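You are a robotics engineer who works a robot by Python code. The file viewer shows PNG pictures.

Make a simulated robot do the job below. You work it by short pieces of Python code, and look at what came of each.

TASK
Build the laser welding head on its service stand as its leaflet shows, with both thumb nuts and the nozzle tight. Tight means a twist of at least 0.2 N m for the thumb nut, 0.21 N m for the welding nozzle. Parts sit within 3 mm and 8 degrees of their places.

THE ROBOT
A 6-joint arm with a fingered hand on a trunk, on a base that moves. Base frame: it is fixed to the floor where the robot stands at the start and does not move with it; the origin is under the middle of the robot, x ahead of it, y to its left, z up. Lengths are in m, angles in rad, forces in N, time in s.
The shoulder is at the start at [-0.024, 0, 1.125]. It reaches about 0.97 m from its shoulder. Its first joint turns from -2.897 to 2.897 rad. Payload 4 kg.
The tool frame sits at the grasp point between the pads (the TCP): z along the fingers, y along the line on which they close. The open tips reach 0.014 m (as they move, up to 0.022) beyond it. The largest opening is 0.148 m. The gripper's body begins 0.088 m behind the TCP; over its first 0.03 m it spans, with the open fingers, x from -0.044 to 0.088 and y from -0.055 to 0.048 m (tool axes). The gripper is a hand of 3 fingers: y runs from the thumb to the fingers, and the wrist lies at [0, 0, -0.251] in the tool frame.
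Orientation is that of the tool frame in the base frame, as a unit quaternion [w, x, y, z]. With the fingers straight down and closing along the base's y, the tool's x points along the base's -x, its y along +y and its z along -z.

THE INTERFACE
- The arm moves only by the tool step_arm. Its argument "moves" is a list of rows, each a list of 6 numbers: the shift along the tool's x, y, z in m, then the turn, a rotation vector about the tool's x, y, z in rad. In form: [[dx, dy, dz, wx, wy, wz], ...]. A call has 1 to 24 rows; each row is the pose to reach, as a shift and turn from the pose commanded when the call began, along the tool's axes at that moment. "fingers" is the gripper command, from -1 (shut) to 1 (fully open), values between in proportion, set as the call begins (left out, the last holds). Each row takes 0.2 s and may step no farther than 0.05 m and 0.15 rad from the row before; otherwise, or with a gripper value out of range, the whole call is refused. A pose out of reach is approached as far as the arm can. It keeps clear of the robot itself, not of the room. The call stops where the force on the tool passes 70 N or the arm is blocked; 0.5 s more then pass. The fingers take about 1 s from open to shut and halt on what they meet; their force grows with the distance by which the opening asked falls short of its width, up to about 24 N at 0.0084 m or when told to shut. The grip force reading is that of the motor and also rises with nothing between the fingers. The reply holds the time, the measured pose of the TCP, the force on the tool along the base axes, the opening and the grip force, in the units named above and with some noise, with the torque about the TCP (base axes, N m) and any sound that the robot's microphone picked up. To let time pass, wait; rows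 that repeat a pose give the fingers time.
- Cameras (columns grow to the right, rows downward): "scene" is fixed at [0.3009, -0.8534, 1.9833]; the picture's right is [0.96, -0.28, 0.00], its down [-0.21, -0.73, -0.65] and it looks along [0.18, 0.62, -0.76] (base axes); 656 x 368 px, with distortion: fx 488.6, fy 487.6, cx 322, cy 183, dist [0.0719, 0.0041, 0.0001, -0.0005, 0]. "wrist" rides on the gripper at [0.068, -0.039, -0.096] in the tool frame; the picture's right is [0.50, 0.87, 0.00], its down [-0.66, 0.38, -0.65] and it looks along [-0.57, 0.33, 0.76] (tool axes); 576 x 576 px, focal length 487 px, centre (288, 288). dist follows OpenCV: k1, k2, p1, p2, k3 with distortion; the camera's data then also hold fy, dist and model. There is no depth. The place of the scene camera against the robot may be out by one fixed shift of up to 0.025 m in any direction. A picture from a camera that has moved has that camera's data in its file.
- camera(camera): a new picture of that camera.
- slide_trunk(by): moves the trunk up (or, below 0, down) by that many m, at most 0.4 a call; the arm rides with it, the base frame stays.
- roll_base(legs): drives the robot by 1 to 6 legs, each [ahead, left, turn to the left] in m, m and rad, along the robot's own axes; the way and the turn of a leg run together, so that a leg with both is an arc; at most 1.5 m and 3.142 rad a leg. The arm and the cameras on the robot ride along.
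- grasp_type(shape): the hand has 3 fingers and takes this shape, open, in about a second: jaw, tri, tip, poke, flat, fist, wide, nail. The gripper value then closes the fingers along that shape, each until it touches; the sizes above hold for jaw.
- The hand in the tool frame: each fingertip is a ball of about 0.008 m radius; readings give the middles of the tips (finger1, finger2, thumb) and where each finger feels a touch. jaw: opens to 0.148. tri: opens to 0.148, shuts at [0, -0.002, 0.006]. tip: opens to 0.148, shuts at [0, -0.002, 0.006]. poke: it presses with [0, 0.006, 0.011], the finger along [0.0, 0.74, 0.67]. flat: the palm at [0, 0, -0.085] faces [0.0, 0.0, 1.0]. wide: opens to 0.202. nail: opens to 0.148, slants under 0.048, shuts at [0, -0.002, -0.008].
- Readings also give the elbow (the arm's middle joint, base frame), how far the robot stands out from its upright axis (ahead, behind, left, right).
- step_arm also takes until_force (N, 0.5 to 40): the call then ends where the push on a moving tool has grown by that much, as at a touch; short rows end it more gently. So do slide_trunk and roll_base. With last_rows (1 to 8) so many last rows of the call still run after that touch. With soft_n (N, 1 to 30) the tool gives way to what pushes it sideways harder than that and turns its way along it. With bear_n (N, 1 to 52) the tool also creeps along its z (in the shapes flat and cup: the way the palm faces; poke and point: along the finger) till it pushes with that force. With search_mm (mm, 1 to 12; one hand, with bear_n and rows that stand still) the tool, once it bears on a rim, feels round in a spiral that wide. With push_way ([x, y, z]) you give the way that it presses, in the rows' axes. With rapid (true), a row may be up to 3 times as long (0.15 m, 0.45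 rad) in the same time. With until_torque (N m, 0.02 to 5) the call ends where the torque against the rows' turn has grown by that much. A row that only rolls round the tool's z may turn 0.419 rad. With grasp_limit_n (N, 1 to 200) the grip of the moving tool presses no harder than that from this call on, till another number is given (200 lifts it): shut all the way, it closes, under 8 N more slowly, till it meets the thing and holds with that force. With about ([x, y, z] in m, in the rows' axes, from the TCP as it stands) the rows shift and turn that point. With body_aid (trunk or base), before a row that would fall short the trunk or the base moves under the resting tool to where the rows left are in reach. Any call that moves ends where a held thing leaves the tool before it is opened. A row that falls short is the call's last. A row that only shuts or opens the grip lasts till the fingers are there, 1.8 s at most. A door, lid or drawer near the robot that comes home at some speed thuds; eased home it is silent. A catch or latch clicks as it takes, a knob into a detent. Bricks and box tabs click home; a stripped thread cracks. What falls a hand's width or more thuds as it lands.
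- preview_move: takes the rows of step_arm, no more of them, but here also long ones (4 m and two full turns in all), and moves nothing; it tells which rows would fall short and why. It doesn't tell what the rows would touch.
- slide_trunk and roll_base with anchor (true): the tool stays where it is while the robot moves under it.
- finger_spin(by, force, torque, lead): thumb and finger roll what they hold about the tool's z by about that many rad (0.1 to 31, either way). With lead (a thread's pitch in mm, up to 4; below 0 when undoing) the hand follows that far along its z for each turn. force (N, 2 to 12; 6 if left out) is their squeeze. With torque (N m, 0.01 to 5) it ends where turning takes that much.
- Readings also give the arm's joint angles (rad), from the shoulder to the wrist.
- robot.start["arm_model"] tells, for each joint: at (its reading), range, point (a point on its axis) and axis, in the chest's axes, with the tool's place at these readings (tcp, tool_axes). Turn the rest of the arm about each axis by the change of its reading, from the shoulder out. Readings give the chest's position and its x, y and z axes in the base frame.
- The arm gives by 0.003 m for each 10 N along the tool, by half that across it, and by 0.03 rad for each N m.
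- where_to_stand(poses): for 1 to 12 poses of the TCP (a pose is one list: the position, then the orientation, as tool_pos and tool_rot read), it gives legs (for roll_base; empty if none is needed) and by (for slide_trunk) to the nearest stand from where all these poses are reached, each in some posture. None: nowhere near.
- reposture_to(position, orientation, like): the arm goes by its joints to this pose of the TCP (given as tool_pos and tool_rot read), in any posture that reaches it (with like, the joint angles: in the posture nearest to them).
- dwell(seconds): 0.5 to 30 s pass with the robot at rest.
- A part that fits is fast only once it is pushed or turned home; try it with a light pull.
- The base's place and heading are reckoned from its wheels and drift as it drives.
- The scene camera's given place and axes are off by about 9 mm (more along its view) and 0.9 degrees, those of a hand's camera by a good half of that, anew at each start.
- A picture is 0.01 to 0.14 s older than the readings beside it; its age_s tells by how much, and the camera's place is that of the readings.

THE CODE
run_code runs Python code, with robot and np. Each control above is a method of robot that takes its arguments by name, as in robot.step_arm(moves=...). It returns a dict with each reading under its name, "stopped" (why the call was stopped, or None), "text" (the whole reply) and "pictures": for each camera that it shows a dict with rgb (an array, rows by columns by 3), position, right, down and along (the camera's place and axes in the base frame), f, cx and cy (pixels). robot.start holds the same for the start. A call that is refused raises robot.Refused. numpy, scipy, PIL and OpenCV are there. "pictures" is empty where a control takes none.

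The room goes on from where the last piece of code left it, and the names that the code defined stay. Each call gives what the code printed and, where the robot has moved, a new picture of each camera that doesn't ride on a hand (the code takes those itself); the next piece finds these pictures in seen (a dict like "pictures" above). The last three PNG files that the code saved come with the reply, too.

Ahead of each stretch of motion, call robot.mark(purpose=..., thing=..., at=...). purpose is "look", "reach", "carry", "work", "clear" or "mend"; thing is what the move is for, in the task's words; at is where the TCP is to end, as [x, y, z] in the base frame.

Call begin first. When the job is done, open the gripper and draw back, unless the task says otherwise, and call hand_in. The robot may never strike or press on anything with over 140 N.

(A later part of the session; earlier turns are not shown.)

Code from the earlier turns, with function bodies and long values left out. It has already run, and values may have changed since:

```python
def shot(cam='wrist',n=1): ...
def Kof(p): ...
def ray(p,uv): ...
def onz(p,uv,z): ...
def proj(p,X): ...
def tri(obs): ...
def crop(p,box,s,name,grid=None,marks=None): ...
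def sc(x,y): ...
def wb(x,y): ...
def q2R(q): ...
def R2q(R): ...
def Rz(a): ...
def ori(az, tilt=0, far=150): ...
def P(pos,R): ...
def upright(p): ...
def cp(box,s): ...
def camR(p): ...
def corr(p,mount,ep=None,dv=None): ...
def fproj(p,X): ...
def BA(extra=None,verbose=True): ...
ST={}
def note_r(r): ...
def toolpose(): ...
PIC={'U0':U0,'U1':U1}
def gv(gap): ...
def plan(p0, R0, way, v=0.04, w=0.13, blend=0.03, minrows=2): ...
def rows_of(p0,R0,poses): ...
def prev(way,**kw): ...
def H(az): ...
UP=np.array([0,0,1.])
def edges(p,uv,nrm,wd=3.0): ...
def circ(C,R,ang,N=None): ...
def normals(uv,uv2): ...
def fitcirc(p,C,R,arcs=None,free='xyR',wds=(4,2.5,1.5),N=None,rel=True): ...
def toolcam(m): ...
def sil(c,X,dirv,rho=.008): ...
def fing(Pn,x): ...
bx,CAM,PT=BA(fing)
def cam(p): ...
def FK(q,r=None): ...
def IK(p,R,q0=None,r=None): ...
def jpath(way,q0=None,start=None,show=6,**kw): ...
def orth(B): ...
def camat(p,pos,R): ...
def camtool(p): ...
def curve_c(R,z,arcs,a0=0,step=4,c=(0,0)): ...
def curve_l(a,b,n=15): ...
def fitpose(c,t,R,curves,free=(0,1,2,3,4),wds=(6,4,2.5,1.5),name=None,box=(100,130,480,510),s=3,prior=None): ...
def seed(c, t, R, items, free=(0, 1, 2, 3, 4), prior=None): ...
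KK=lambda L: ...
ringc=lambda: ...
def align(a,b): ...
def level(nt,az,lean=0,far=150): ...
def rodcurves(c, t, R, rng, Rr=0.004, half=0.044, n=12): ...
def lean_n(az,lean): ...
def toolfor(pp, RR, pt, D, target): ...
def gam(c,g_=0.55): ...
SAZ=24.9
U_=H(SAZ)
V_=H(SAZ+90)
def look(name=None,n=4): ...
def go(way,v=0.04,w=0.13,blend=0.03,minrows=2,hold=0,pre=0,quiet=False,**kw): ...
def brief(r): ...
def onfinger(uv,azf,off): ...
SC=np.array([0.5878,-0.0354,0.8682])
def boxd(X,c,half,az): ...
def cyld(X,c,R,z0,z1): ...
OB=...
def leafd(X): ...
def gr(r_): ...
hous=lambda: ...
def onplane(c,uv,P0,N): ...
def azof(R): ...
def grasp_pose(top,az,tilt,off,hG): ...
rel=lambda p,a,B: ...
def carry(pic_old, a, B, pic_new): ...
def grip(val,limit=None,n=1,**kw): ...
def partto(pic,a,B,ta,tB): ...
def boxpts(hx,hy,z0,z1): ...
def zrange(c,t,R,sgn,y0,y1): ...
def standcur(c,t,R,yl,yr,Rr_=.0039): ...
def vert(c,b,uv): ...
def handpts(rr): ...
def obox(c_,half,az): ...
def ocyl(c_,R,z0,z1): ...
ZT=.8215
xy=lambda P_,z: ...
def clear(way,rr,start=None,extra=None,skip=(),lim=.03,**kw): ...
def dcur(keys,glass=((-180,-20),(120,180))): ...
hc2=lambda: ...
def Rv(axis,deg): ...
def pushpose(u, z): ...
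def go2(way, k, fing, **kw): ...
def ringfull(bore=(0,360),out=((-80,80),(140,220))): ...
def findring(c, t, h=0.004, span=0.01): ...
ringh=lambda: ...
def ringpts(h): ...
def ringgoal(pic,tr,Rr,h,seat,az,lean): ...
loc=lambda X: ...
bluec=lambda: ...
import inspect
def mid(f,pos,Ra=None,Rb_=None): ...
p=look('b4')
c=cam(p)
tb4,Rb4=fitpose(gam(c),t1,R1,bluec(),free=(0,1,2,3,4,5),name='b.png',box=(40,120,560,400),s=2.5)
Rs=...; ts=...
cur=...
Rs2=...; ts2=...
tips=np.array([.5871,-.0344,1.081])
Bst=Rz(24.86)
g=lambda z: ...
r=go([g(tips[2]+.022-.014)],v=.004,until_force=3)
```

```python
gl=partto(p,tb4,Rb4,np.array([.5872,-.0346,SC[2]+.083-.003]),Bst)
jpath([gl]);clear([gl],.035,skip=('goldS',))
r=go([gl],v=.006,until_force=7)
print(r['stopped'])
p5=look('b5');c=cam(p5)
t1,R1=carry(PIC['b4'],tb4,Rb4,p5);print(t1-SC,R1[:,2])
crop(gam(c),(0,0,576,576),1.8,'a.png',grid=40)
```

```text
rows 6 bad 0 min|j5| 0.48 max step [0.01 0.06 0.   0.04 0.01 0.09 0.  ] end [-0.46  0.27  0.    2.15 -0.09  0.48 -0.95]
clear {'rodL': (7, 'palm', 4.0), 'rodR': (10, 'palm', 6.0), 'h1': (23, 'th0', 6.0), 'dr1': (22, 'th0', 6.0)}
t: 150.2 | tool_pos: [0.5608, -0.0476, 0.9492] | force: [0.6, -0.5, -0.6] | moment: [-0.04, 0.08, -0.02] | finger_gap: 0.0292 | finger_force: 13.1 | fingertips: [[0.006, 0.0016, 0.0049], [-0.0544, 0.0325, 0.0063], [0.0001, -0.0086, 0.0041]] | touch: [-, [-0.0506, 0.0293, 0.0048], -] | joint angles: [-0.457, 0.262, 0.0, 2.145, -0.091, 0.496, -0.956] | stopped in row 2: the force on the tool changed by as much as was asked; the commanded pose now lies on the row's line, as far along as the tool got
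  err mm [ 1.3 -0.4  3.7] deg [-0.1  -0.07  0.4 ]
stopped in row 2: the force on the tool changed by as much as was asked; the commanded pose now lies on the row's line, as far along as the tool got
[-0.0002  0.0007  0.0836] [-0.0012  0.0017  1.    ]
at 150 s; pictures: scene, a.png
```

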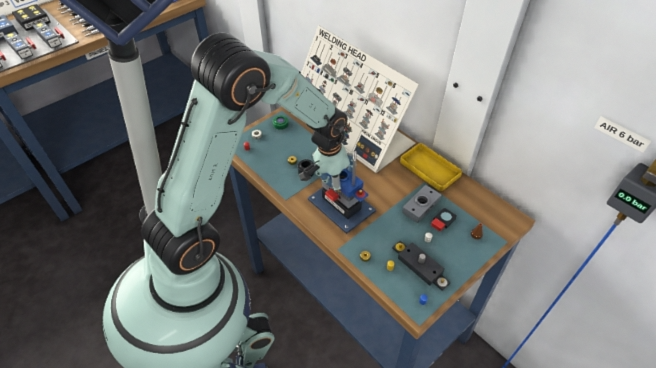

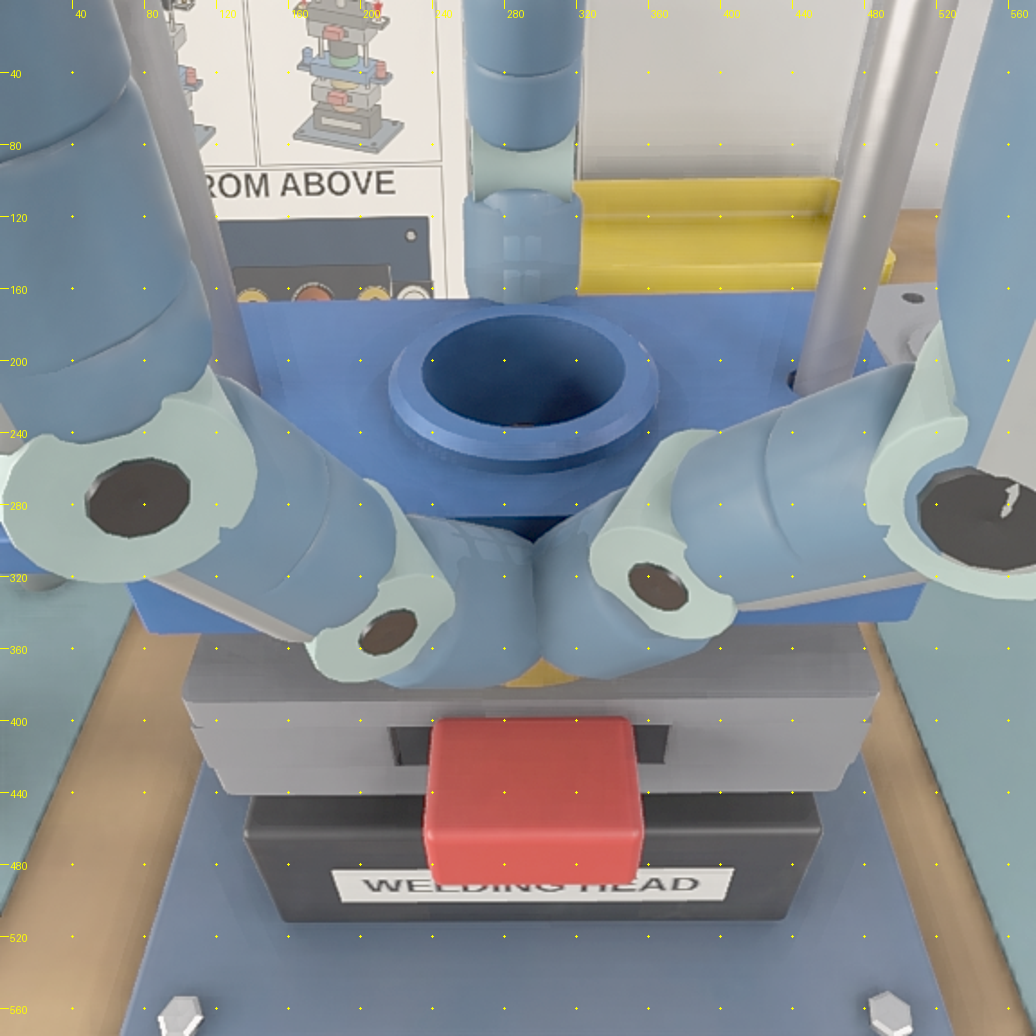

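```python
tb5,Rb5=fitpose(gam(c),t1,R1,bluec(),free=(0,1,2,3,4,5),wds=(3,2,1.5))
mk=np.vstack([fproj(c,tb5+Rb5@[-.028,y,z]) for y in np.linspace(-.0556,.0556,40) for z in(-.022,-.040,-.068)])
crop(gam(c),(60,300,540,500),2.5,'a.png',grid=20,marks=mk)
print(tb5-SC,Rb5[:,2],azof(Rb5))
print(PT)
```

```text
fit [ 0.5877 -0.0346  0.9517] rot [-0.02 -0.43  0.  ] med 0.11 p80 0.22 sd [0.0001 0.0001 0.0001 0.0016 0.0013 0.0022]
[-0.0001  0.0008  0.0835] [-0.0082 -0.0011  1.    ] 25.262990581930527
{'matBR': array([0.6575, 0.135 , 0.8202]), 'matFR': array([0.4362, 0.0325, 0.8202]), 'matFL': array([0.2989, 0.3266, 0.8202]), 'matBL': array([0.521 , 0.4303, 0.8202]), 'sp1': array([0.5697, 0.1777, 0.8325]), 'sp2': array([0.6027, 0.1451, 0.8325]), 'nut1': array([0.4936, 0.1772, 0.8346]), 'black': array([0.5244, 0.1219, 0.857 ]), 'copper': array([0.4435, 0.1011, 0.8392]), 'boltBL': array([0.6006, 0.0499, 0.8316]), 'boltFL': array([0.5156, 0.0105, 0.8316]), 'boltBR': array([ 0.6614, -0.0807,  0.8316]), 'boltFR': array([ 0.5763, -0.1202,  0.8316]), 'rodL': array([0.57  , 0.0046, 0.8684]), 'rodR': array([ 0.6068, -0.0751,  0.8683]), 'rodLt': array([0.5699, 0.0044, 1.0794]), 'rodRt': array([ 0.6069, -0.0748,  1.0795]), 'baseFL': array([0.5405, 0.0032, 0.8681]), 'baseFR': array([ 0.5871, -0.0971,  0.8683]), 'collar': array([ 0.5885, -0.0352,  0.8712]), 'plateFL': array([0.4998, 0.0163, 0.827 ]), 'pinB': array([0.5315, 0.2657, 0.8417]), 'pinR': array([0.3963, 0.2178, 0.8417]), 'blueH2': array([0.5056, 0.2567, 0.8427]), 'blueH1': array([0.4228, 0.227 , 0.8427]), 'blueC': array([0.464 , 0.2418, 0.8469]), 'blueK': array([0.5256, 0.2348, 0.8427]), 'white': array([0.4109, 0.3305, 0.8325]), 'green': array([0.5007, 0.3603, 0.8426]), 'redcap': array([0.3687, 0.28  , 0.8426]), 'g1h1': array([ 0.771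 , -0.1327,  0.849 ]), 'g1h2': array([ 0.8465, -0.0877,  0.849 ]), 'g1c': array([ 0.8084, -0.1104,  0.8535]), 'dr1': array([ 0.6953, -0.133 ,  0.8312]), 'dr2': array([ 0.8577, -0.1708,  0.8312]), 'whitecap': array([ 0.7785, -0.2235,  0.8435]), 'k1': array([ 0.7051, -0.2522,  0.8433]), 'leaf': array([0.7294, 0.0523, 0.8225]), 'g2h1': array([ 0.8052, -0.2579,  0.849 ]), 'g2h2': array([ 0.8396, -0.3385,  0.849 ]), 'g2c': array([ 0.8221, -0.2986,  0.8535]), 'k2': array([ 0.7421, -0.3324,  0.8433]), 'stud': array([ 0.7249, -0.29  ,  0.863 ]), 'noz': array([ 0.9115, -0.2495,  0.826 ]), 'gold': array([ 0.6625, -0.3365,  0.843 ]), 'ycap': array([ 0.6457, -0.2758,  0.8435]), 'bcap': array([ 0.6871, -0.3904,  0.8435]), 'nut2': array([ 0.5921, -0.2273,  0.835 ])}
at 150 s; pictures: a.png
```

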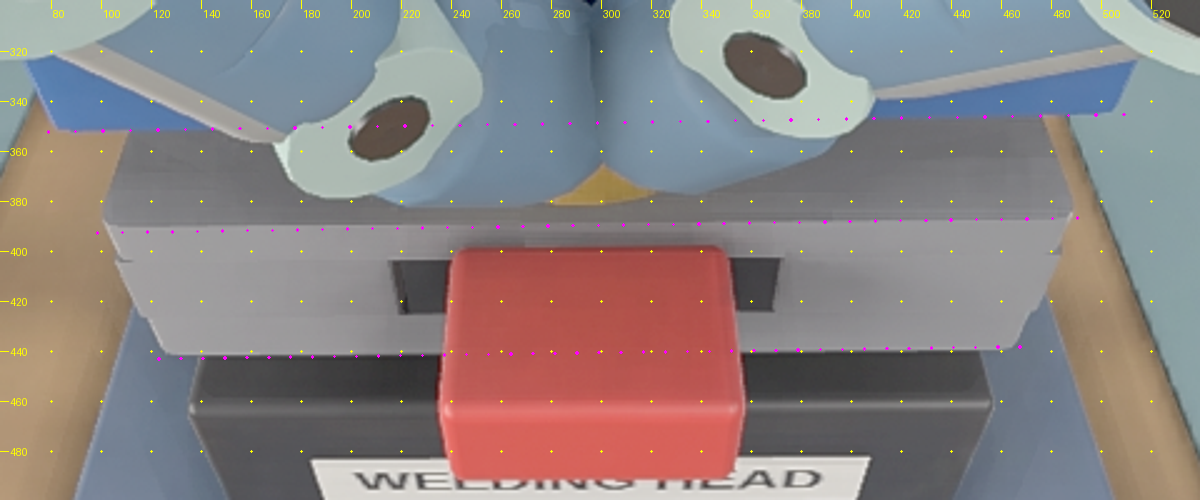

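```python
BLT=SC+.0832*UP
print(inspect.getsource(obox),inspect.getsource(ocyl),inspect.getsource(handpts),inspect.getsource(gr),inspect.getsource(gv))
OB['blueS']=obox(BLT-.011*UP,(.028,.0556,.011),SAZ)
OB['blueC']=ocyl(BLT,.02,BLT[2],BLT[2]+.004)
OB['blueT']=obox(BLT-.0185*UP,(.012,.088,.0035),SAZ)
def cappose(T,az,tilt,far=90,dz=-.0015):
    R=ori(az,tilt,far);return T+dz*UP-.006*R[:,2],R
p0,R0=ST['cmd']
bc=PT['bcap'].copy()
for az in(20,-15,-45,-65):
    a,B=cappose(bc,az,17);q,e,ok=IK(a,B,np.array([.3,.5,0,1.6,0,.7,0.]));print(az,q.round(2),ok)
    clear([],.028,start=(a,B),skip=('bcap',))
for tl in(15,16,17,18,20):
    a,B=cappose(BLT+.072*V_+.007*UP,SAZ-90,tl);q,e,ok=IK(a,B,np.array([-.5,.3,0,2.,0,.6,1.6]));print(tl,q.round(2),ok)
    clear([],.017,start=(a,B));clear([],.026,start=(a,B))
```

```text
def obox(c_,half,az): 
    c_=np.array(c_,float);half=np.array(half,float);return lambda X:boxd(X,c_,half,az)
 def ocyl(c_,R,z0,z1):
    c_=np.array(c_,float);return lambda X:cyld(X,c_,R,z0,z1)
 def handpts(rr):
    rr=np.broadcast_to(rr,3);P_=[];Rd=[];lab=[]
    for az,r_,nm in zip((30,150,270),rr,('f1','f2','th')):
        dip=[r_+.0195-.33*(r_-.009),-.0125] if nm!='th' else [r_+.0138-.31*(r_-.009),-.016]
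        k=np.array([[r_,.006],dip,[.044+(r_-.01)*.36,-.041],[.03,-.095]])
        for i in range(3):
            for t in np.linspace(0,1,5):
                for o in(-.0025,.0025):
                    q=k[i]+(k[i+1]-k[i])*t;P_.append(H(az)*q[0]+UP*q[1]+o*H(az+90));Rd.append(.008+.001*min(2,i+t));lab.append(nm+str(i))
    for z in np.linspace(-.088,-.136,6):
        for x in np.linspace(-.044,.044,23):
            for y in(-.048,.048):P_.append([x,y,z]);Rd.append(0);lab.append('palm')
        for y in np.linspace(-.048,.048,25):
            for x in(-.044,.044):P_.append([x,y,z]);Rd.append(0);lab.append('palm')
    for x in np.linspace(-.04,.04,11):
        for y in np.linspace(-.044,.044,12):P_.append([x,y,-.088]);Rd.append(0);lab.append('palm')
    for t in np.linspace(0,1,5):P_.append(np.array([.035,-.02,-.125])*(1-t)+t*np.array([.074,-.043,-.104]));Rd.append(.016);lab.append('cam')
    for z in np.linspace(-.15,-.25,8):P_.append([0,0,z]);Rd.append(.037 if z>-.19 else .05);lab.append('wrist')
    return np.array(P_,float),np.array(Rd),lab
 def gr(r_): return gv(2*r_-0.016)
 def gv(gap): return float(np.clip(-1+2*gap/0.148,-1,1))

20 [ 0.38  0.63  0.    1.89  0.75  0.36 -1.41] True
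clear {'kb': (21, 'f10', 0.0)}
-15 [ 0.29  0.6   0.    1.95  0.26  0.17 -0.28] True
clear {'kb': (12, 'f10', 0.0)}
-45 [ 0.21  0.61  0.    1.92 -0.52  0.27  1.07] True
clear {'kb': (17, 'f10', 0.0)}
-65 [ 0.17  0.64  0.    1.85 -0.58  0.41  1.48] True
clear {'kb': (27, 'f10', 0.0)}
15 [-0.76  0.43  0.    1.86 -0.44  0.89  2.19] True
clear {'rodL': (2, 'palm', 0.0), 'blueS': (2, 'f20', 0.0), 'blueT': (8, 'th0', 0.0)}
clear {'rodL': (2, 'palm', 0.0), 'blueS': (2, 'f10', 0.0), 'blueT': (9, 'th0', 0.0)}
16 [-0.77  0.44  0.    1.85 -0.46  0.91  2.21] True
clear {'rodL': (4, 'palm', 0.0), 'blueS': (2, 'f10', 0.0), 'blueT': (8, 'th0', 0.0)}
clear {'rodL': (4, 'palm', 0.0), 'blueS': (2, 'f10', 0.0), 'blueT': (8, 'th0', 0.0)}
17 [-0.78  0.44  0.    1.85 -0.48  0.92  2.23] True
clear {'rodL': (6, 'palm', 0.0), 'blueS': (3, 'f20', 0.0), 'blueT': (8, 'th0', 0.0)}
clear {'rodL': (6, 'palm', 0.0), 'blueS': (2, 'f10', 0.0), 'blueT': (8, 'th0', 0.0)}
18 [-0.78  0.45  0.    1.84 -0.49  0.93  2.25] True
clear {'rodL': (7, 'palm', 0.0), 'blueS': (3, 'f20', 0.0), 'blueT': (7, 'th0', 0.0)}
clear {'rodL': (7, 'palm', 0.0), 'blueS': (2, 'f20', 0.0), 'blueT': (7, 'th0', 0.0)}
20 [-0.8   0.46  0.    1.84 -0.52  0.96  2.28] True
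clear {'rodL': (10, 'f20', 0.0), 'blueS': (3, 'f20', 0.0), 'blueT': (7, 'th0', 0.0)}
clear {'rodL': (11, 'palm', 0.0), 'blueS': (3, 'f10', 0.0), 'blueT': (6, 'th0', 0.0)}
at 150 s; pictures: none, as the robot has not moved
```

```python
p0,R0=ST['cmd']
a,B=cappose(bc,SAZ-90,17);hv=a+.05*UP-.01*H(SAZ-90)
w1=[(p0+.024*UP,R0),(p0+.03*UP-.075*U_,R0)]
clear([],.067,skip=());clear(w1,.067)
Rm=ori(0,4,110)
w2=[(np.array([.52,-.17,.99]),ori(SAZ-35,3,150)),(np.array([.62,-.32,.96]),ori(SAZ-90+15,10,100)),(hv,B)]
for k in w2: print(azof(k[1]))
print(azof(R0))
jpath(w1+w2);clear(w1+w2,.067,lim=.04)
```

```text
clear {'rodL': (7, 'palm', 0.0), 'rodR': (9, 'palm', 0.0), 'goldS': (13, 'f20', 0.0), 'blueS': (1, 'f20', 0.0), 'blueC': (8, 'f20', 0.0), 'blueT': (21, 'f20', 0.0)}
clear {'rodL': (7, 'palm', 0.0), 'rodR': (9, 'palm', 0.0), 'goldS': (13, 'f20', 0.0), 'blueS': (1, 'f20', 0.0), 'blueC': (8, 'f20', 0.0), 'blueT': (21, 'f20', 0.0)}
139.86596405113684
49.75107611658391
24.900000000000002
174.5722254211909
rows 25 bad 0 min|j5| 0.49 max step [0.05 0.08 0.   0.11 0.09 0.04 0.19] end [ 0.16  0.52  0.    1.88 -0.49  0.49  1.4 ]
clear {'rodL': (7, 'palm', 0.0), 'rodR': (9, 'palm', 0.0), 'h1': (33, 'f20', 0.0), 'goldS': (13, 'f20', 0.0), 'blueS': (1, 'f20', 0.0), 'blueC': (8, 'f20', 1.5), 'blueT': (21, 'f20', 0.0)}
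at 150 s; pictures: none, as the robot has not moved
```

```python
robot.mark(purpose='clear',thing='blue block',at=w1[-1][0].tolist())
r=grip(gr(.069),limit=200)
r=go(w1,v=.022,blend=.008)
pb6=look('b6')
robot.mark(purpose='reach',thing='blue cap',at=a.tolist())
r=go(w2,v=.04,w=.14,fingers=gr(.028))
p=look('bc1');c=cam(p)
crop(gam(cam(pb6)),(0,0,576,576),1.6,'b.png',grid=40)
crop(gam(c),(0,0,576,576),1.8,'a.png',grid=40,marks=fproj(c,circ(bc,.009,np.radians(np.arange(0,360,20)))))
```

```text
t: 151.8 | tool_pos: [0.5606, -0.0476, 0.9489] | force: [0.4, -1.1, 0.1] | mean force: [-0.24, 0.12, 0.21] | moment: [0.0, -0.03, -0.02] | finger_gap: 0.1309 | finger_force: 0.1 | fingertips: [[0.0594, 0.0349, 0.0057], [-0.0712, 0.0411, 0.0064], [-0.0002, -0.0698, 0.0057]] | joint angles: [-0.457, 0.262, 0.0, 2.149, -0.091, 0.49, -0.955]
t: 153.8 | tool_pos: [0.4924, -0.0786, 0.9796] | force: [-0.1, -0.6, 0.2] | moment: [0.0, -0.03, 0.0] | finger_gap: 0.1227 | finger_force: 0.1 | fingertips: [[0.0594, 0.0349, 0.0057], [-0.0603, 0.0348, 0.0055], [-0.0002, -0.0698, 0.0057]] | joint angles: [-0.466, 0.044, 0.0, 2.365, -0.096, 0.49, -0.941]
  err mm [ 0.1 -0.1  0.1] deg [ 0.03 -0.2   0.01]
t: 158.5 | tool_pos: [0.6821, -0.3783, 0.8973] | force: [0.2, 0.4, 0.7] | moment: [-0.04, 0.01, 0.0] | finger_gap: 0.0399 | finger_force: 0.1 | fingertips: [[0.0246, 0.0141, 0.0056], [-0.0241, 0.0145, 0.0056], [0.0009, -0.0281, 0.0058]] | joint angles: [0.157, 0.531, 0.0, 1.868, -0.478, 0.497, 1.391]
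  err mm [ 0.2  0.4 -1.2] deg [ 0.44 -0.04 -0.16]
at 158 s; pictures: scene, b.png, a.png
```

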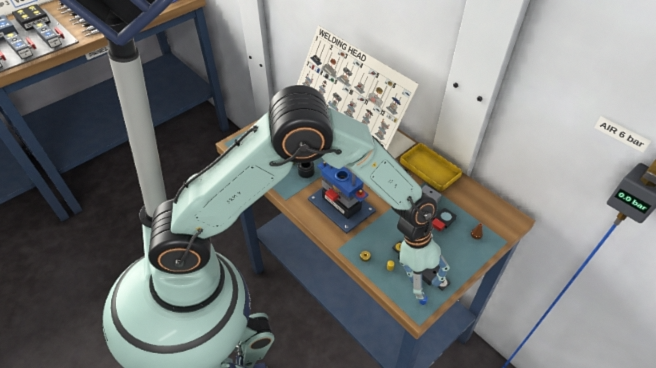

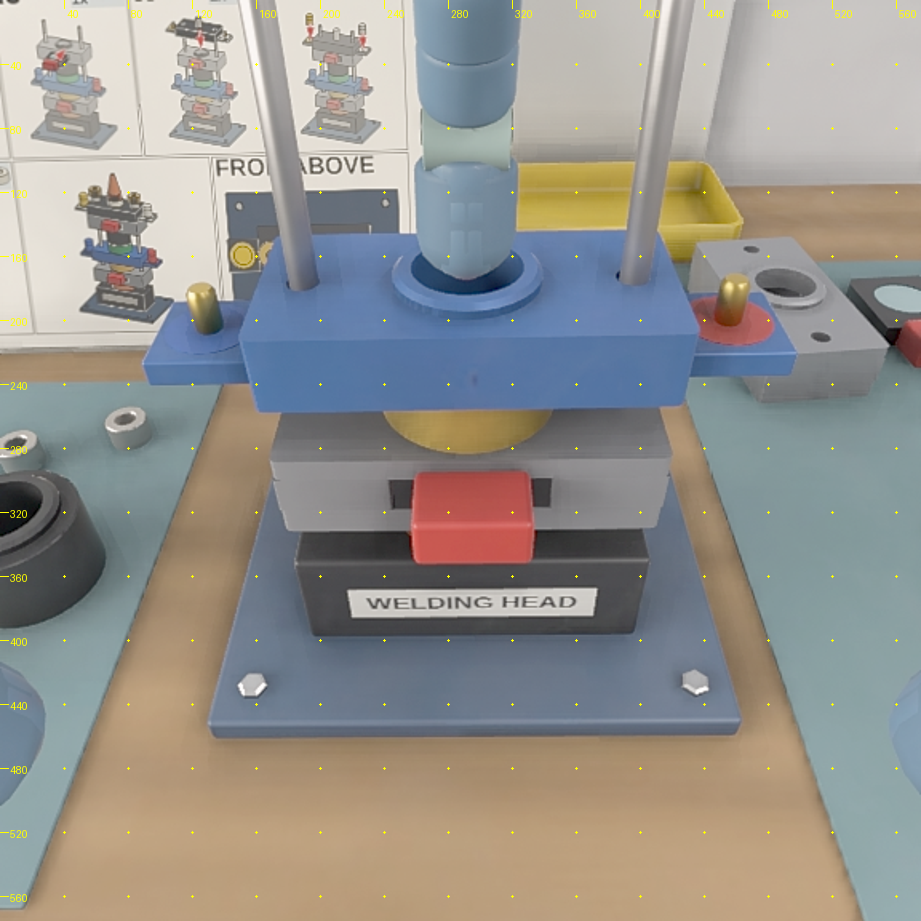

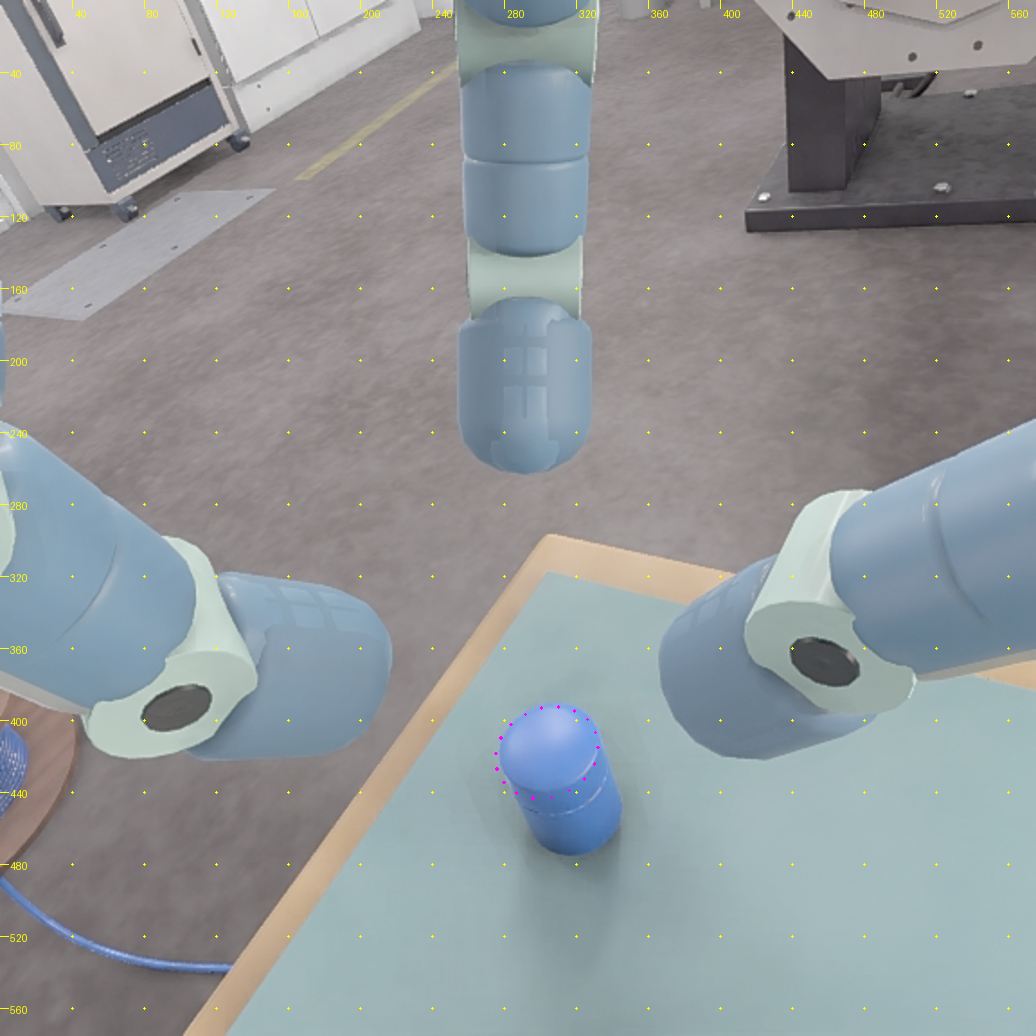

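```python
crop(gam(c),(260,380,360,490),9,'a.png',grid=10)
c6=cam(pb6)
crop(gam(c6),(80,160,180,250),9,'b.png',grid=10,marks=np.vstack([fproj(c6,circ(BLT+.072*V_+z*UP,R_,np.radians(np.arange(0,360,20)))) for z,R_ in((-.015,.0035),(-.001,.0035),(-.015,.011))]))
crop(gam(c6),(410,160,510,250),9,'c.png',grid=10,marks=np.vstack([fproj(c6,circ(BLT-.072*V_+z*UP,R_,np.radians(np.arange(0,360,20)))) for z,R_ in((-.015,.0035),(-.001,.0035),(-.015,.011))]))
```

```text
at 158 s; pictures: a.png, b.png, c.png
```

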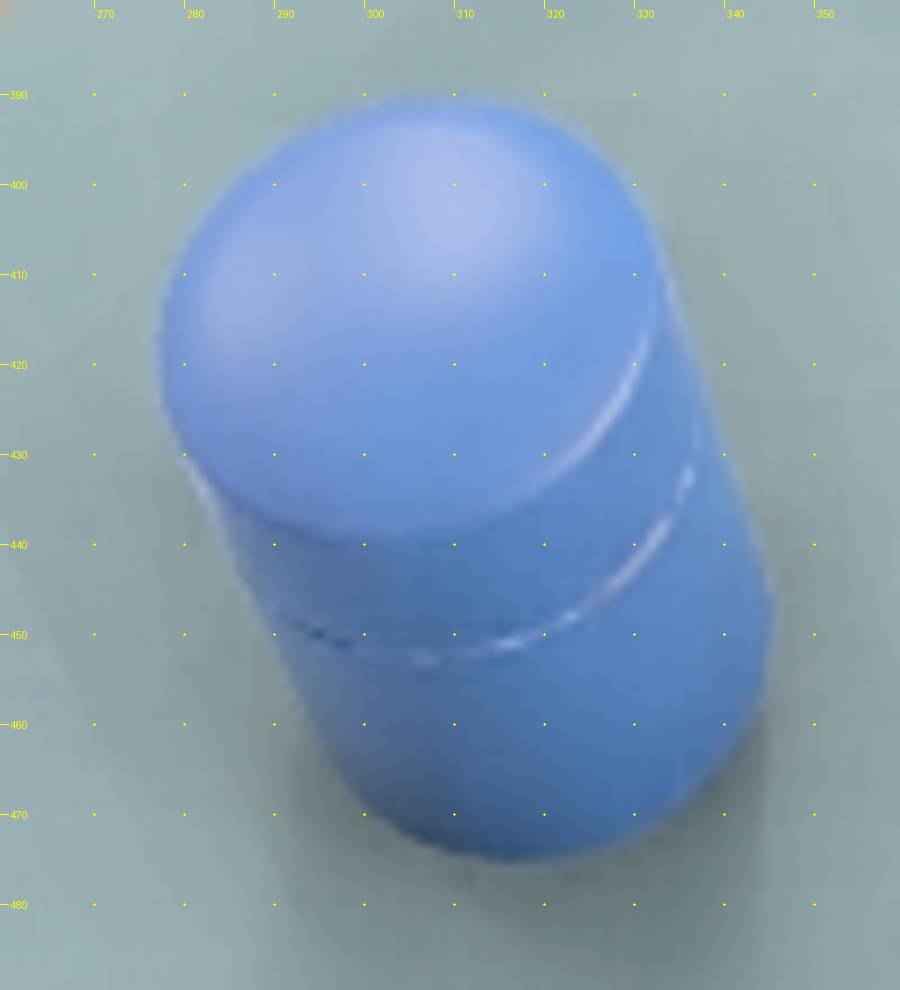

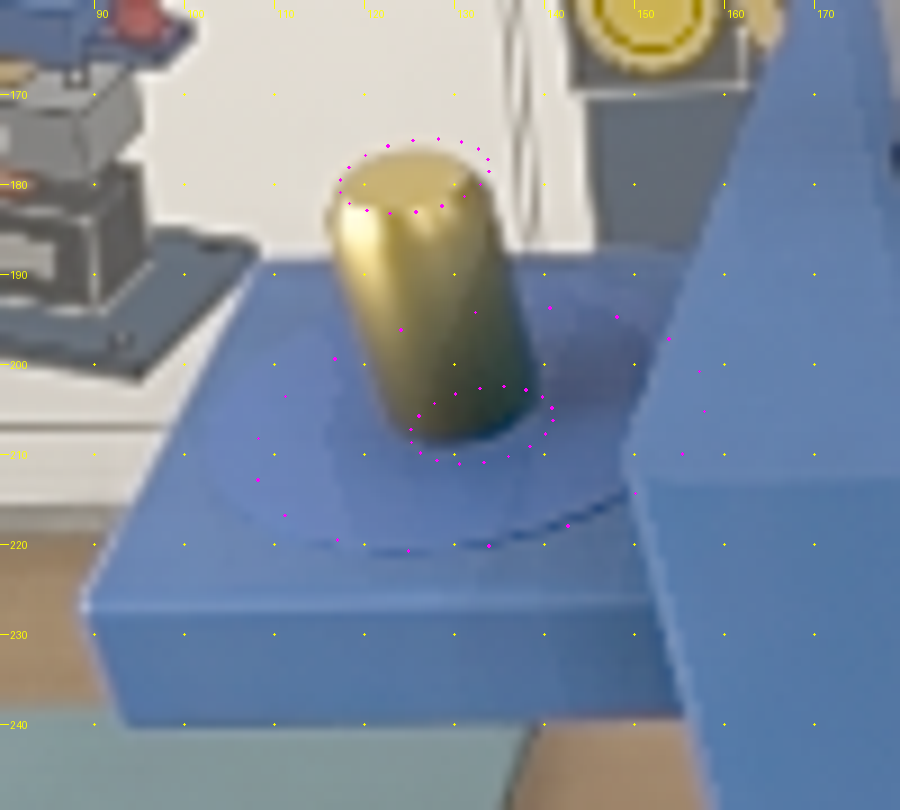

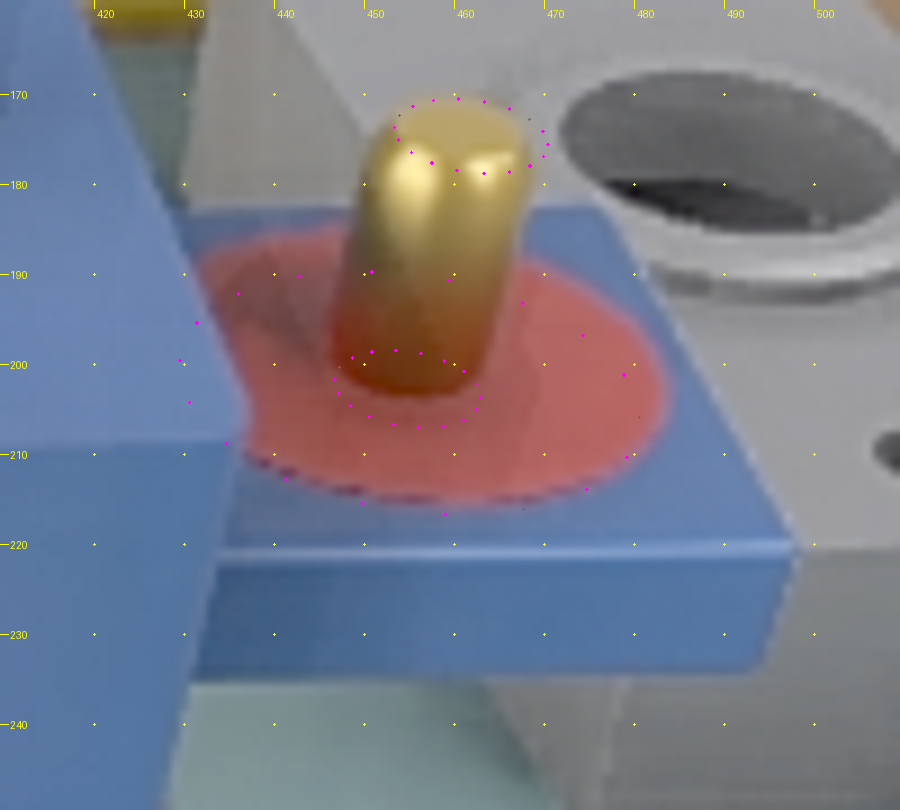

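```python
def camaz(c,t,R):
    d=R.T@(c['position']-t);return np.degrees(np.arctan2(d[1],d[0])),np.hypot(d[0],d[1])
def sil(c,t,R,Rad,z0,z1,sides=(1,-1),n=20):
    a,D=camaz(c,t,R);h=np.degrees(np.arccos(min(Rad/D,1)))
    return [curve_l(H(a+s*h)*Rad+UP*z0,H(a+s*h)*Rad+UP*z1,n) for s in sides]
def arc(c,t,R,Rad,z,a0,a1,step=6):
    a,D=camaz(c,t,R);return [curve_c(Rad,z,[(a+a0,a+a1)],step=step)]
def capcur(c,t,R,Rc=.009,h=.021): return sil(c,t,R,Rc,.002,h-.002)+arc(c,t,R,Rc,0.0003,-75,75)+arc(c,t,R,Rc-.0001,h,105,255)
best=[]
import io,contextlib
def quiet(f,*a,**k):
    s=io.StringIO()
    with contextlib.redirect_stdout(s): o=f(*a,**k)
    return o,s.getvalue()
t0=np.array([bc[0],bc[1],ZT])
for Rc in(.0085,.009,.0095):
    for h in(.020,.021,.022,.023):
        (t,R),s=quiet(fitpose,c,t0,np.eye(3),capcur(c,t0,np.eye(3),Rc,h),free=(0,1,2))
        print(Rc,h,s.strip())
```

```text
0.0085 0.02 fit [ 0.6878 -0.3856  0.8307] rot [0. 0. 0.] med 0.21 p80 0.43 sd [0.0001 0.0002 0.0003]
0.0085 0.021 fit [ 0.6874 -0.3869  0.8281] rot [0. 0. 0.] med 0.08 p80 0.2 sd [0.0001 0.0002 0.0002]
0.0085 0.022 fit [ 0.6869 -0.3882  0.8254] rot [0. 0. 0.] med 0.23 p80 0.43 sd [0.0001 0.0002 0.0003]
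0.0085 0.023 fit [ 0.6865 -0.3897  0.8226] rot [0. 0. 0.] med 0.41 p80 0.72 sd [0.0001 0.0003 0.0004]
0.009 0.02 fit [ 0.6868 -0.389   0.8256] rot [0. 0. 0.] med 0.42 p80 0.74 sd [0.0001 0.0003 0.0005]
0.009 0.021 fit [ 0.6864 -0.3903  0.823 ] rot [0. 0. 0.] med 0.24 p80 0.48 sd [0.0001 0.0002 0.0003]
0.009 0.022 fit [ 0.6859 -0.3916  0.8203] rot [0. 0. 0.] med 0.09 p80 0.23 sd [0.0001 0.0002 0.0003]
0.009 0.023 fit [ 0.6855 -0.3929  0.8177] rot [0. 0. 0.] med 0.17 p80 0.35 sd [0.0001 0.0002 0.0003]
0.0095 0.02 fit [ 0.6861 -0.3921  0.821 ] rot [0. 0. 0.] med 0.47 p80 0.85 sd [0.0002 0.0004 0.0006]
0.0095 0.021 fit [ 0.6854 -0.3936  0.8179] rot [0. 0. 0.] med 0.44 p80 0.77 sd [0.0001 0.0003 0.0005]
0.0095 0.022 fit [ 0.6849 -0.3949  0.8153] rot [0. 0. 0.] med 0.26 p80 0.51 sd [0.0001 0.0002 0.0004]
0.0095 0.023 fit [ 0.6845 -0.3963  0.8126] rot [0. 0. 0.] med 0.11 p80 0.27 sd [0.0001 0.0002 0.0003]
at 158 s; pictures: none, as the robot has not moved
```

```python
capB,_=fitpose(c,t0,np.eye(3),capcur(c,t0,np.eye(3),.009,.022),free=(0,1,2))
T=capB+.022*UP
a,B=cappose(T-.0004*H(SAZ-90),SAZ-90,17,dz=-.0025)
robot.mark(purpose='reach',thing='blue cap',at=a.tolist())
r=go([(a+.022*UP,B),(a,B)],v=.014,blend=.01)
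p=look('bc2');c=cam(p)
t2,_=fitpose(c,capB,np.eye(3),sil(c,capB,np.eye(3),.009,.002,.02)+arc(c,capB,np.eye(3),.009,.0003,-75,75)+arc(c,capB,np.eye(3),.0089,.022,105,150)+arc(c,capB,np.eye(3),.0089,.022,210,255),free=(0,1,2),name='a.png',box=(160,180,440,440),s=3.5)
print(rel(p,t2+.022*UP,np.eye(3))[0], B.T@(T-a))
```

```text
fit [ 0.6859 -0.3916  0.8203] rot [0. 0. 0.] med 0.09 p80 0.23 sd [0.0001 0.0002 0.0003]
t: 160.0 | tool_pos: [0.6849, -0.389, 0.8463] | force: [0.7, 0.5, 0.1] | moment: [-0.03, 0.01, 0.0] | finger_gap: 0.0399 | finger_force: 0.0 | fingertips: [[0.0246, 0.0141, 0.0056], [-0.0241, 0.0145, 0.0056], [0.0009, -0.0281, 0.0058]] | joint angles: [0.169, 0.642, 0.0, 1.847, -0.585, 0.417, 1.492]
  err mm [0.3 0.3 0.8] deg [-0.14  0.22 -0.03]
fit [ 0.6859 -0.3918  0.8206] rot [0. 0. 0.] med 0.21 p80 0.39 sd [0.0001 0.0002 0.0002]
[0.0002 0.0006 0.0041] [-0.      0.0011  0.0037]
at 160 s; pictures: scene, a.png
```

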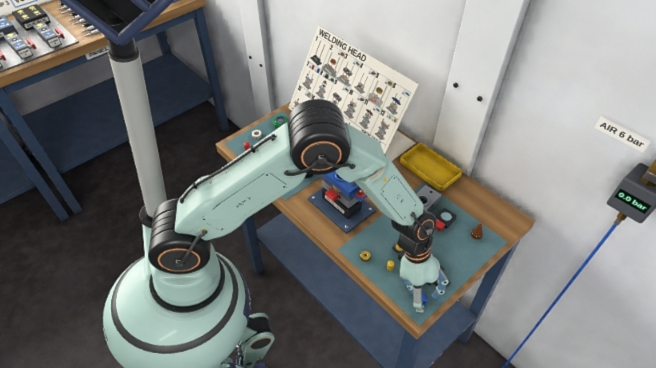

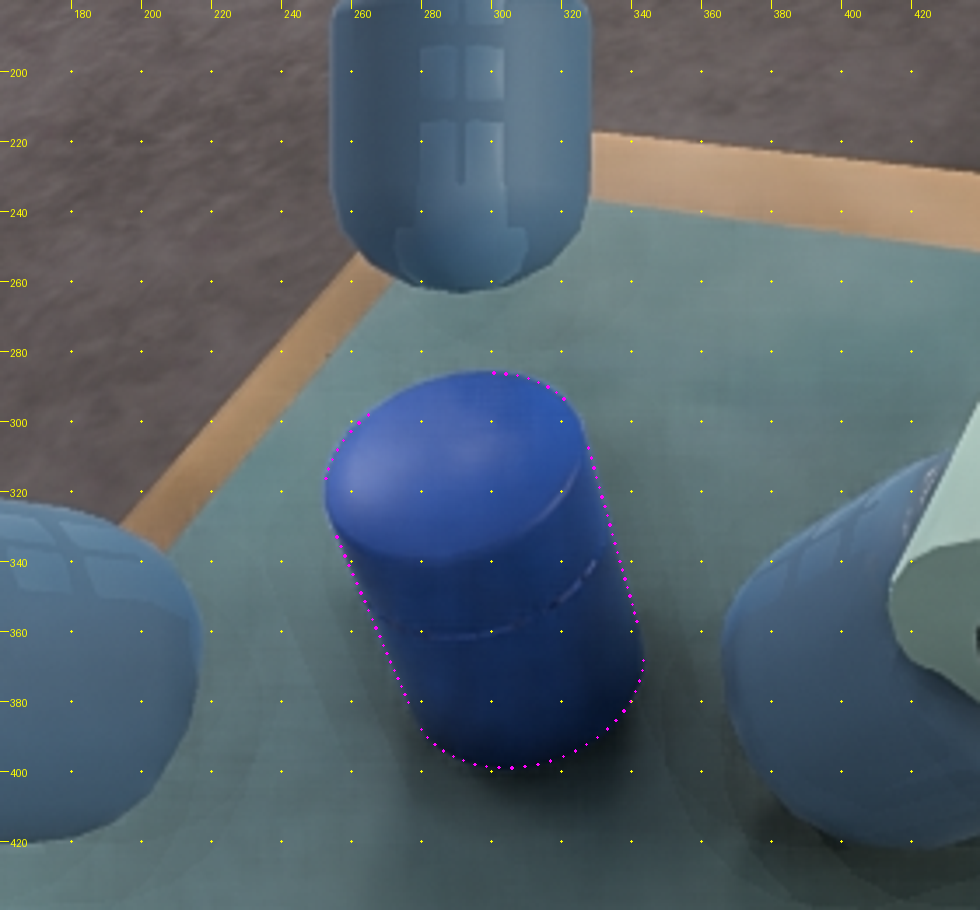

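```python
r=grip(-1,limit=7)
p3=look('bc3')
a,B=ST['cmd']
robot.mark(purpose='carry',thing='blue cap',at=(BLT+.072*V_+.01*UP).tolist())
r=go([(a+.04*UP,B)],v=.016)
p=look('bc4');c=cam(p)
t1,R1=carry(PIC['bc2'],t2,np.eye(3),p)
crop(gam(cam(p3)),(160,180,440,440),3.5,'b.png',grid=20)
crop(gam(c),(160,180,440,440),3.5,'a.png',grid=20,marks=fproj(c,np.vstack([k[0] for k in capcur(c,t1,R1,.009,.022)])@R1.T+t1))
```

```text
t: 161.5 | tool_pos: [0.6848, -0.3891, 0.8466] | force: [0.0, -0.3, 0.8] | mean force: [0.05, -0.03, 0.09] | moment: [0.03, 0.01, 0.0] | finger_gap: 0.0113 | finger_force: 7.0 | fingertips: [[0.0144, 0.0079, 0.0056], [-0.0141, 0.0082, 0.0045], [0.0, -0.0105, 0.0056]] | touch: [[0.0097, 0.0061, 0.0059], [-0.0079, 0.0054, 0.0051], [0.0001, -0.005, 0.008]] | joint angles: [0.169, 0.642, 0.0, 1.847, -0.585, 0.417, 1.492]
t: 162.7 | tool_pos: [0.685, -0.3889, 0.8867] | force: [0.2, 0.5, -0.1] | moment: [0.0, 0.03, 0.0] | finger_gap: 0.0126 | finger_force: 7.6 | fingertips: [[0.0144, 0.0079, 0.0056], [-0.014, 0.0076, 0.0058], [0.0, -0.0105, 0.0056]] | touch: [[0.009, 0.0057, 0.005], [-0.0081, 0.0058, 0.0052], [-0.0002, -0.0049, 0.0068]] | joint angles: [0.171, 0.56, 0.0, 1.852, -0.503, 0.482, 1.4]
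  err mm [ 0.9  1.3 -0.2] deg [-0.11 -0.07 -0.02]
at 163 s; pictures: scene, b.png, a.png
```

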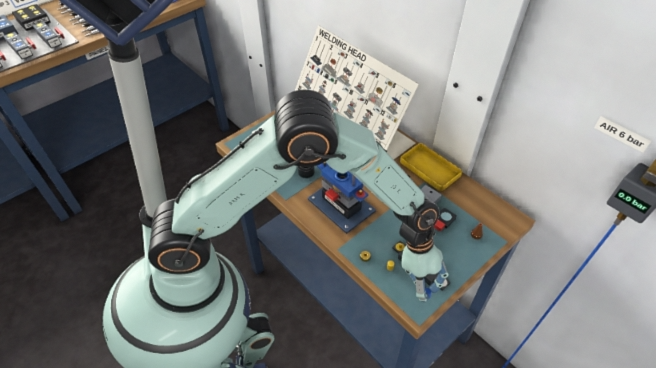

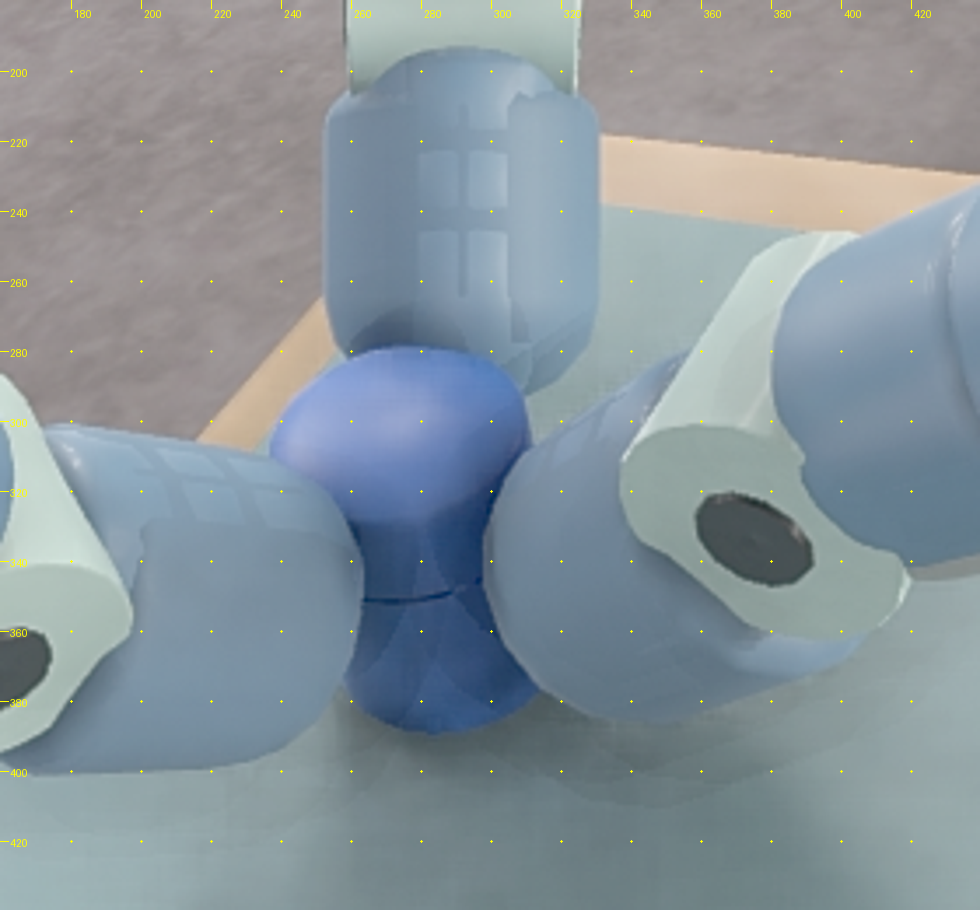

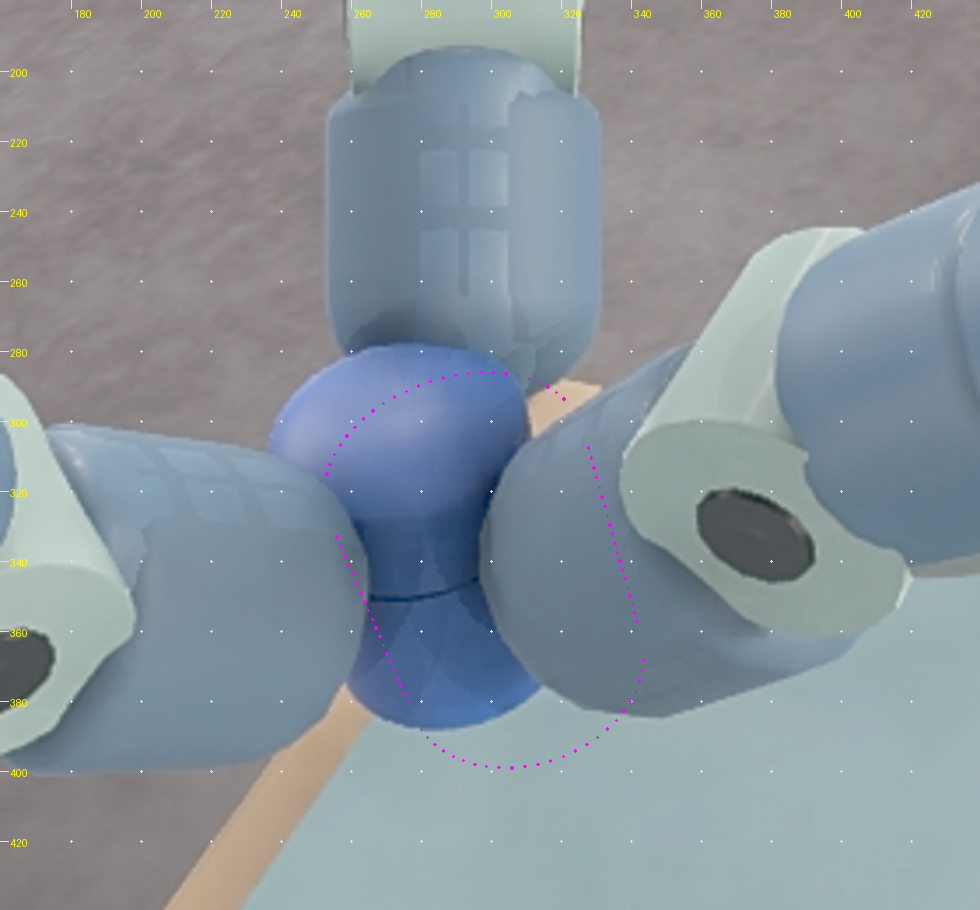

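```python
c2=cam(PIC['bc2'])
for zs in(.012,.013,.014,.015):
    u=fproj(c2,circ(t2+zs*UP,.009,np.radians(np.arange(0,360,1))));print(zs,[np.linalg.norm(u-q,axis=1).min().round(1) for q in([290,361.5],[304,359.5],[316,353.5],[328,341.5])])
K=cp((160,180,440,440),3.5)
it=[(.009,.0003,[K(*q) for q in[(348,692),(380,718),(432,730),(490,718),(535,692)]]),(.0089,.022,[K(*q) for q in[(269,445),(295,392),(350,354),(410,343),(480,358),(520,398),(529,430)]]),(.009,.014,[K(*q) for q in[(375,597),(420,599),(470,583)]])]
t4,R4=seed(c,t1+.004*H(SAZ-90),R1,it,prior=[.01,.01,.002,.2,.2,.2])
print(rel(p,t4,R4),R4[:,2],t4-t1)
def visible(c,t,R,curves,test):
    out=[]
    for A,B in curves:
        uv=fproj(c,A@R.T+t);ok=np.array([test(*q) for q in uv])
        if ok.any():out.append((A[ok],B[ok]))
    return out
def heldcap(c,t,R,xb=(261,311),xs=(267,294)):
    return visible(c,t,R,arc(c,t,R,.009,.0003,-80,80,3),lambda x,y:xb[0]<x<xb[1])+visible(c,t,R,arc(c,t,R,.0089,.022,100,260,4),lambda x,y:y<303)+visible(c,t,R,arc(c,t,R,.0089,.0215,-60,60,4),lambda x,y:263<x<290)
t4,R4=fitpose(gam(c),t4,R4,heldcap(c,t4,R4),free=(0,1,2,3,4),wds=(2.5,1.5),name='a.png',box=(200,250,360,410),s=6,prior=[.003,.003,.001,.05,.05,.05])
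print(rel(p,t4,R4)[0],R4[:,2],t4-t1,np.degrees(np.arccos(-rel(p,t4,R4)[1][2,2])))
```

```text
0.012 [np.float64(7.7), np.float64(7.8), np.float64(7.8), np.float64(5.8)]
0.013 [np.float64(5.0), np.float64(4.9), np.float64(5.0), np.float64(4.0)]
0.014 [np.float64(2.3), np.float64(1.9), np.float64(2.2), np.float64(1.9)]
0.015 [np.float64(0.6), np.float64(1.1), np.float64(0.8), np.float64(0.4)]
seed rms 0.63
(array([0.0001, 0.001 , 0.0265]), array([[ 0.904 ,  0.4219, -0.0693],
       [ 0.4262, -0.8763,  0.2247],
       [ 0.0341, -0.2326, -0.972 ]])) [-0.0901  0.0381  0.9952] [ 0.0027 -0.0064  0.0007]
fit [ 0.6894 -0.3958  0.8621] rot [0.88 1.31 0.  ] med 0.11 p80 0.23 sd [0.0001 0.0002 0.0002 0.0118 0.0099]
[0.0003 0.0003 0.0257] [-0.0673  0.0228  0.9975] [ 0.0025 -0.0055  0.0013] 14.701772416124406
at 163 s; pictures: a.png
```

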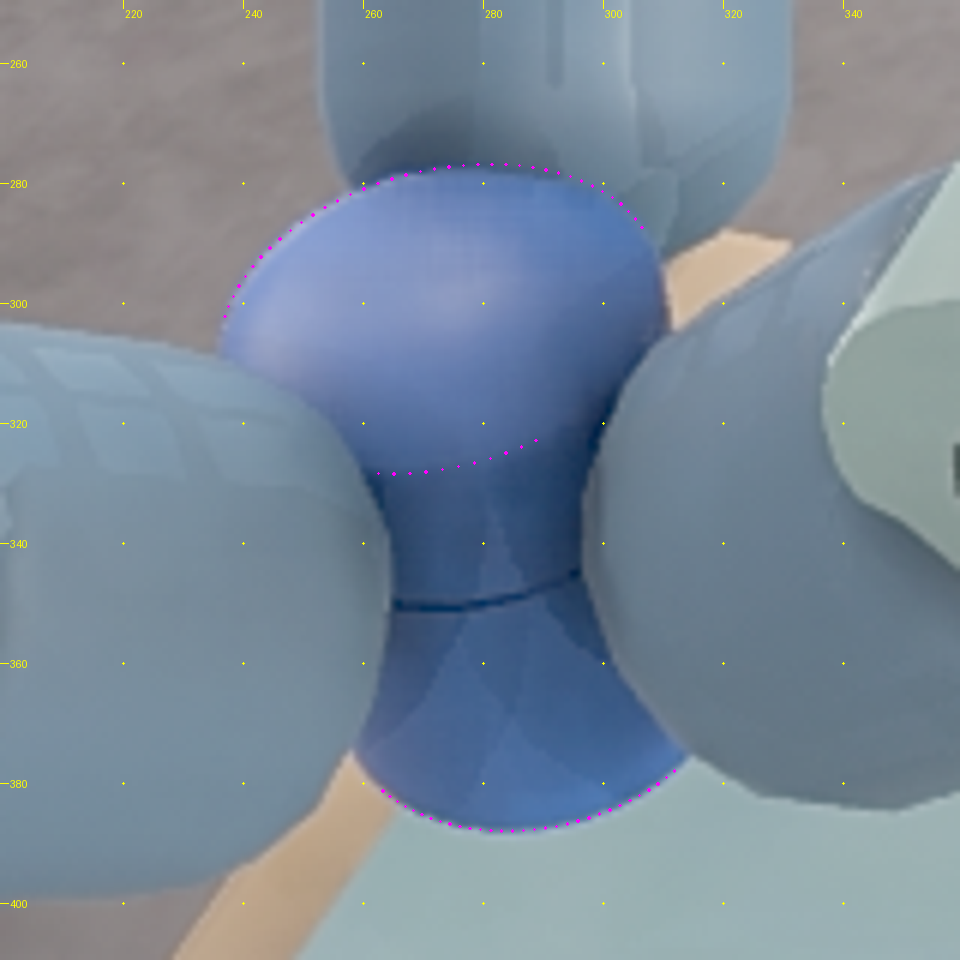

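```python
def capgoal(pic,t,R,target,az,lean=0,far=90):
    t_,R_=rel(pic,t,R);B=level(R_[:,2],az,lean,far);return target-B@t_,B
PL=BLT+.072*V_-.015*UP;PR=BLT-.072*V_-.015*UP
OB.pop('bcap',None)
t_,R_=rel(p,t4,R4);cpts=np.array([[.009*np.cos(k),.009*np.sin(k),z] for k in np.linspace(0,6.28,12) for z in(0,.022)])@R_.T+t_
fin=capgoal(p,t4,R4,PL,SAZ-90);clear([],[.016,.016,.0105],start=fin);clear([],.024,start=fin)
hv=capgoal(p,t4,R4,PL+.034*UP+.006*V_,SAZ-90)
B=hv[1]
way=[(np.array([.62,-.32,.96]),ST['cmd'][1]),(SC-.13*U_-.05*V_+.13*UP,B),(SC-.11*U_+.07*V_+.135*UP,B),(hv[0]-.03*U_+.008*V_+.008*UP,B),hv]
jpath(way);clear(way,.016,extra=cpts,lim=.04)
print(hv[0])
```

```text
clear {'rodL': (6, 'palm', 0.0), 'blueS': (5, 'f10', 0.0), 'blueT': (8, 'th0', 0.0)}
clear {'rodL': (6, 'palm', 0.0), 'blueS': (2, 'f10', 0.0), 'blueT': (10, 'th0', 0.0)}
rows 17 bad 0 min|j5| 0.48 max step [0.11 0.09 0.   0.13 0.02 0.05 0.09] end [-0.77  0.41  0.    1.77 -0.36  1.03  2.12]
clear {'rodL': (15, 'f11', 14.75), 'rodR': (21, 'cam', 8.0), 'blueS': (23, 'part', 17.0), 'blueT': (34, 'part', 17.0)}
[0.5531 0.0419 0.9952]
at 163 s; pictures: none, as the robot has not moved
```

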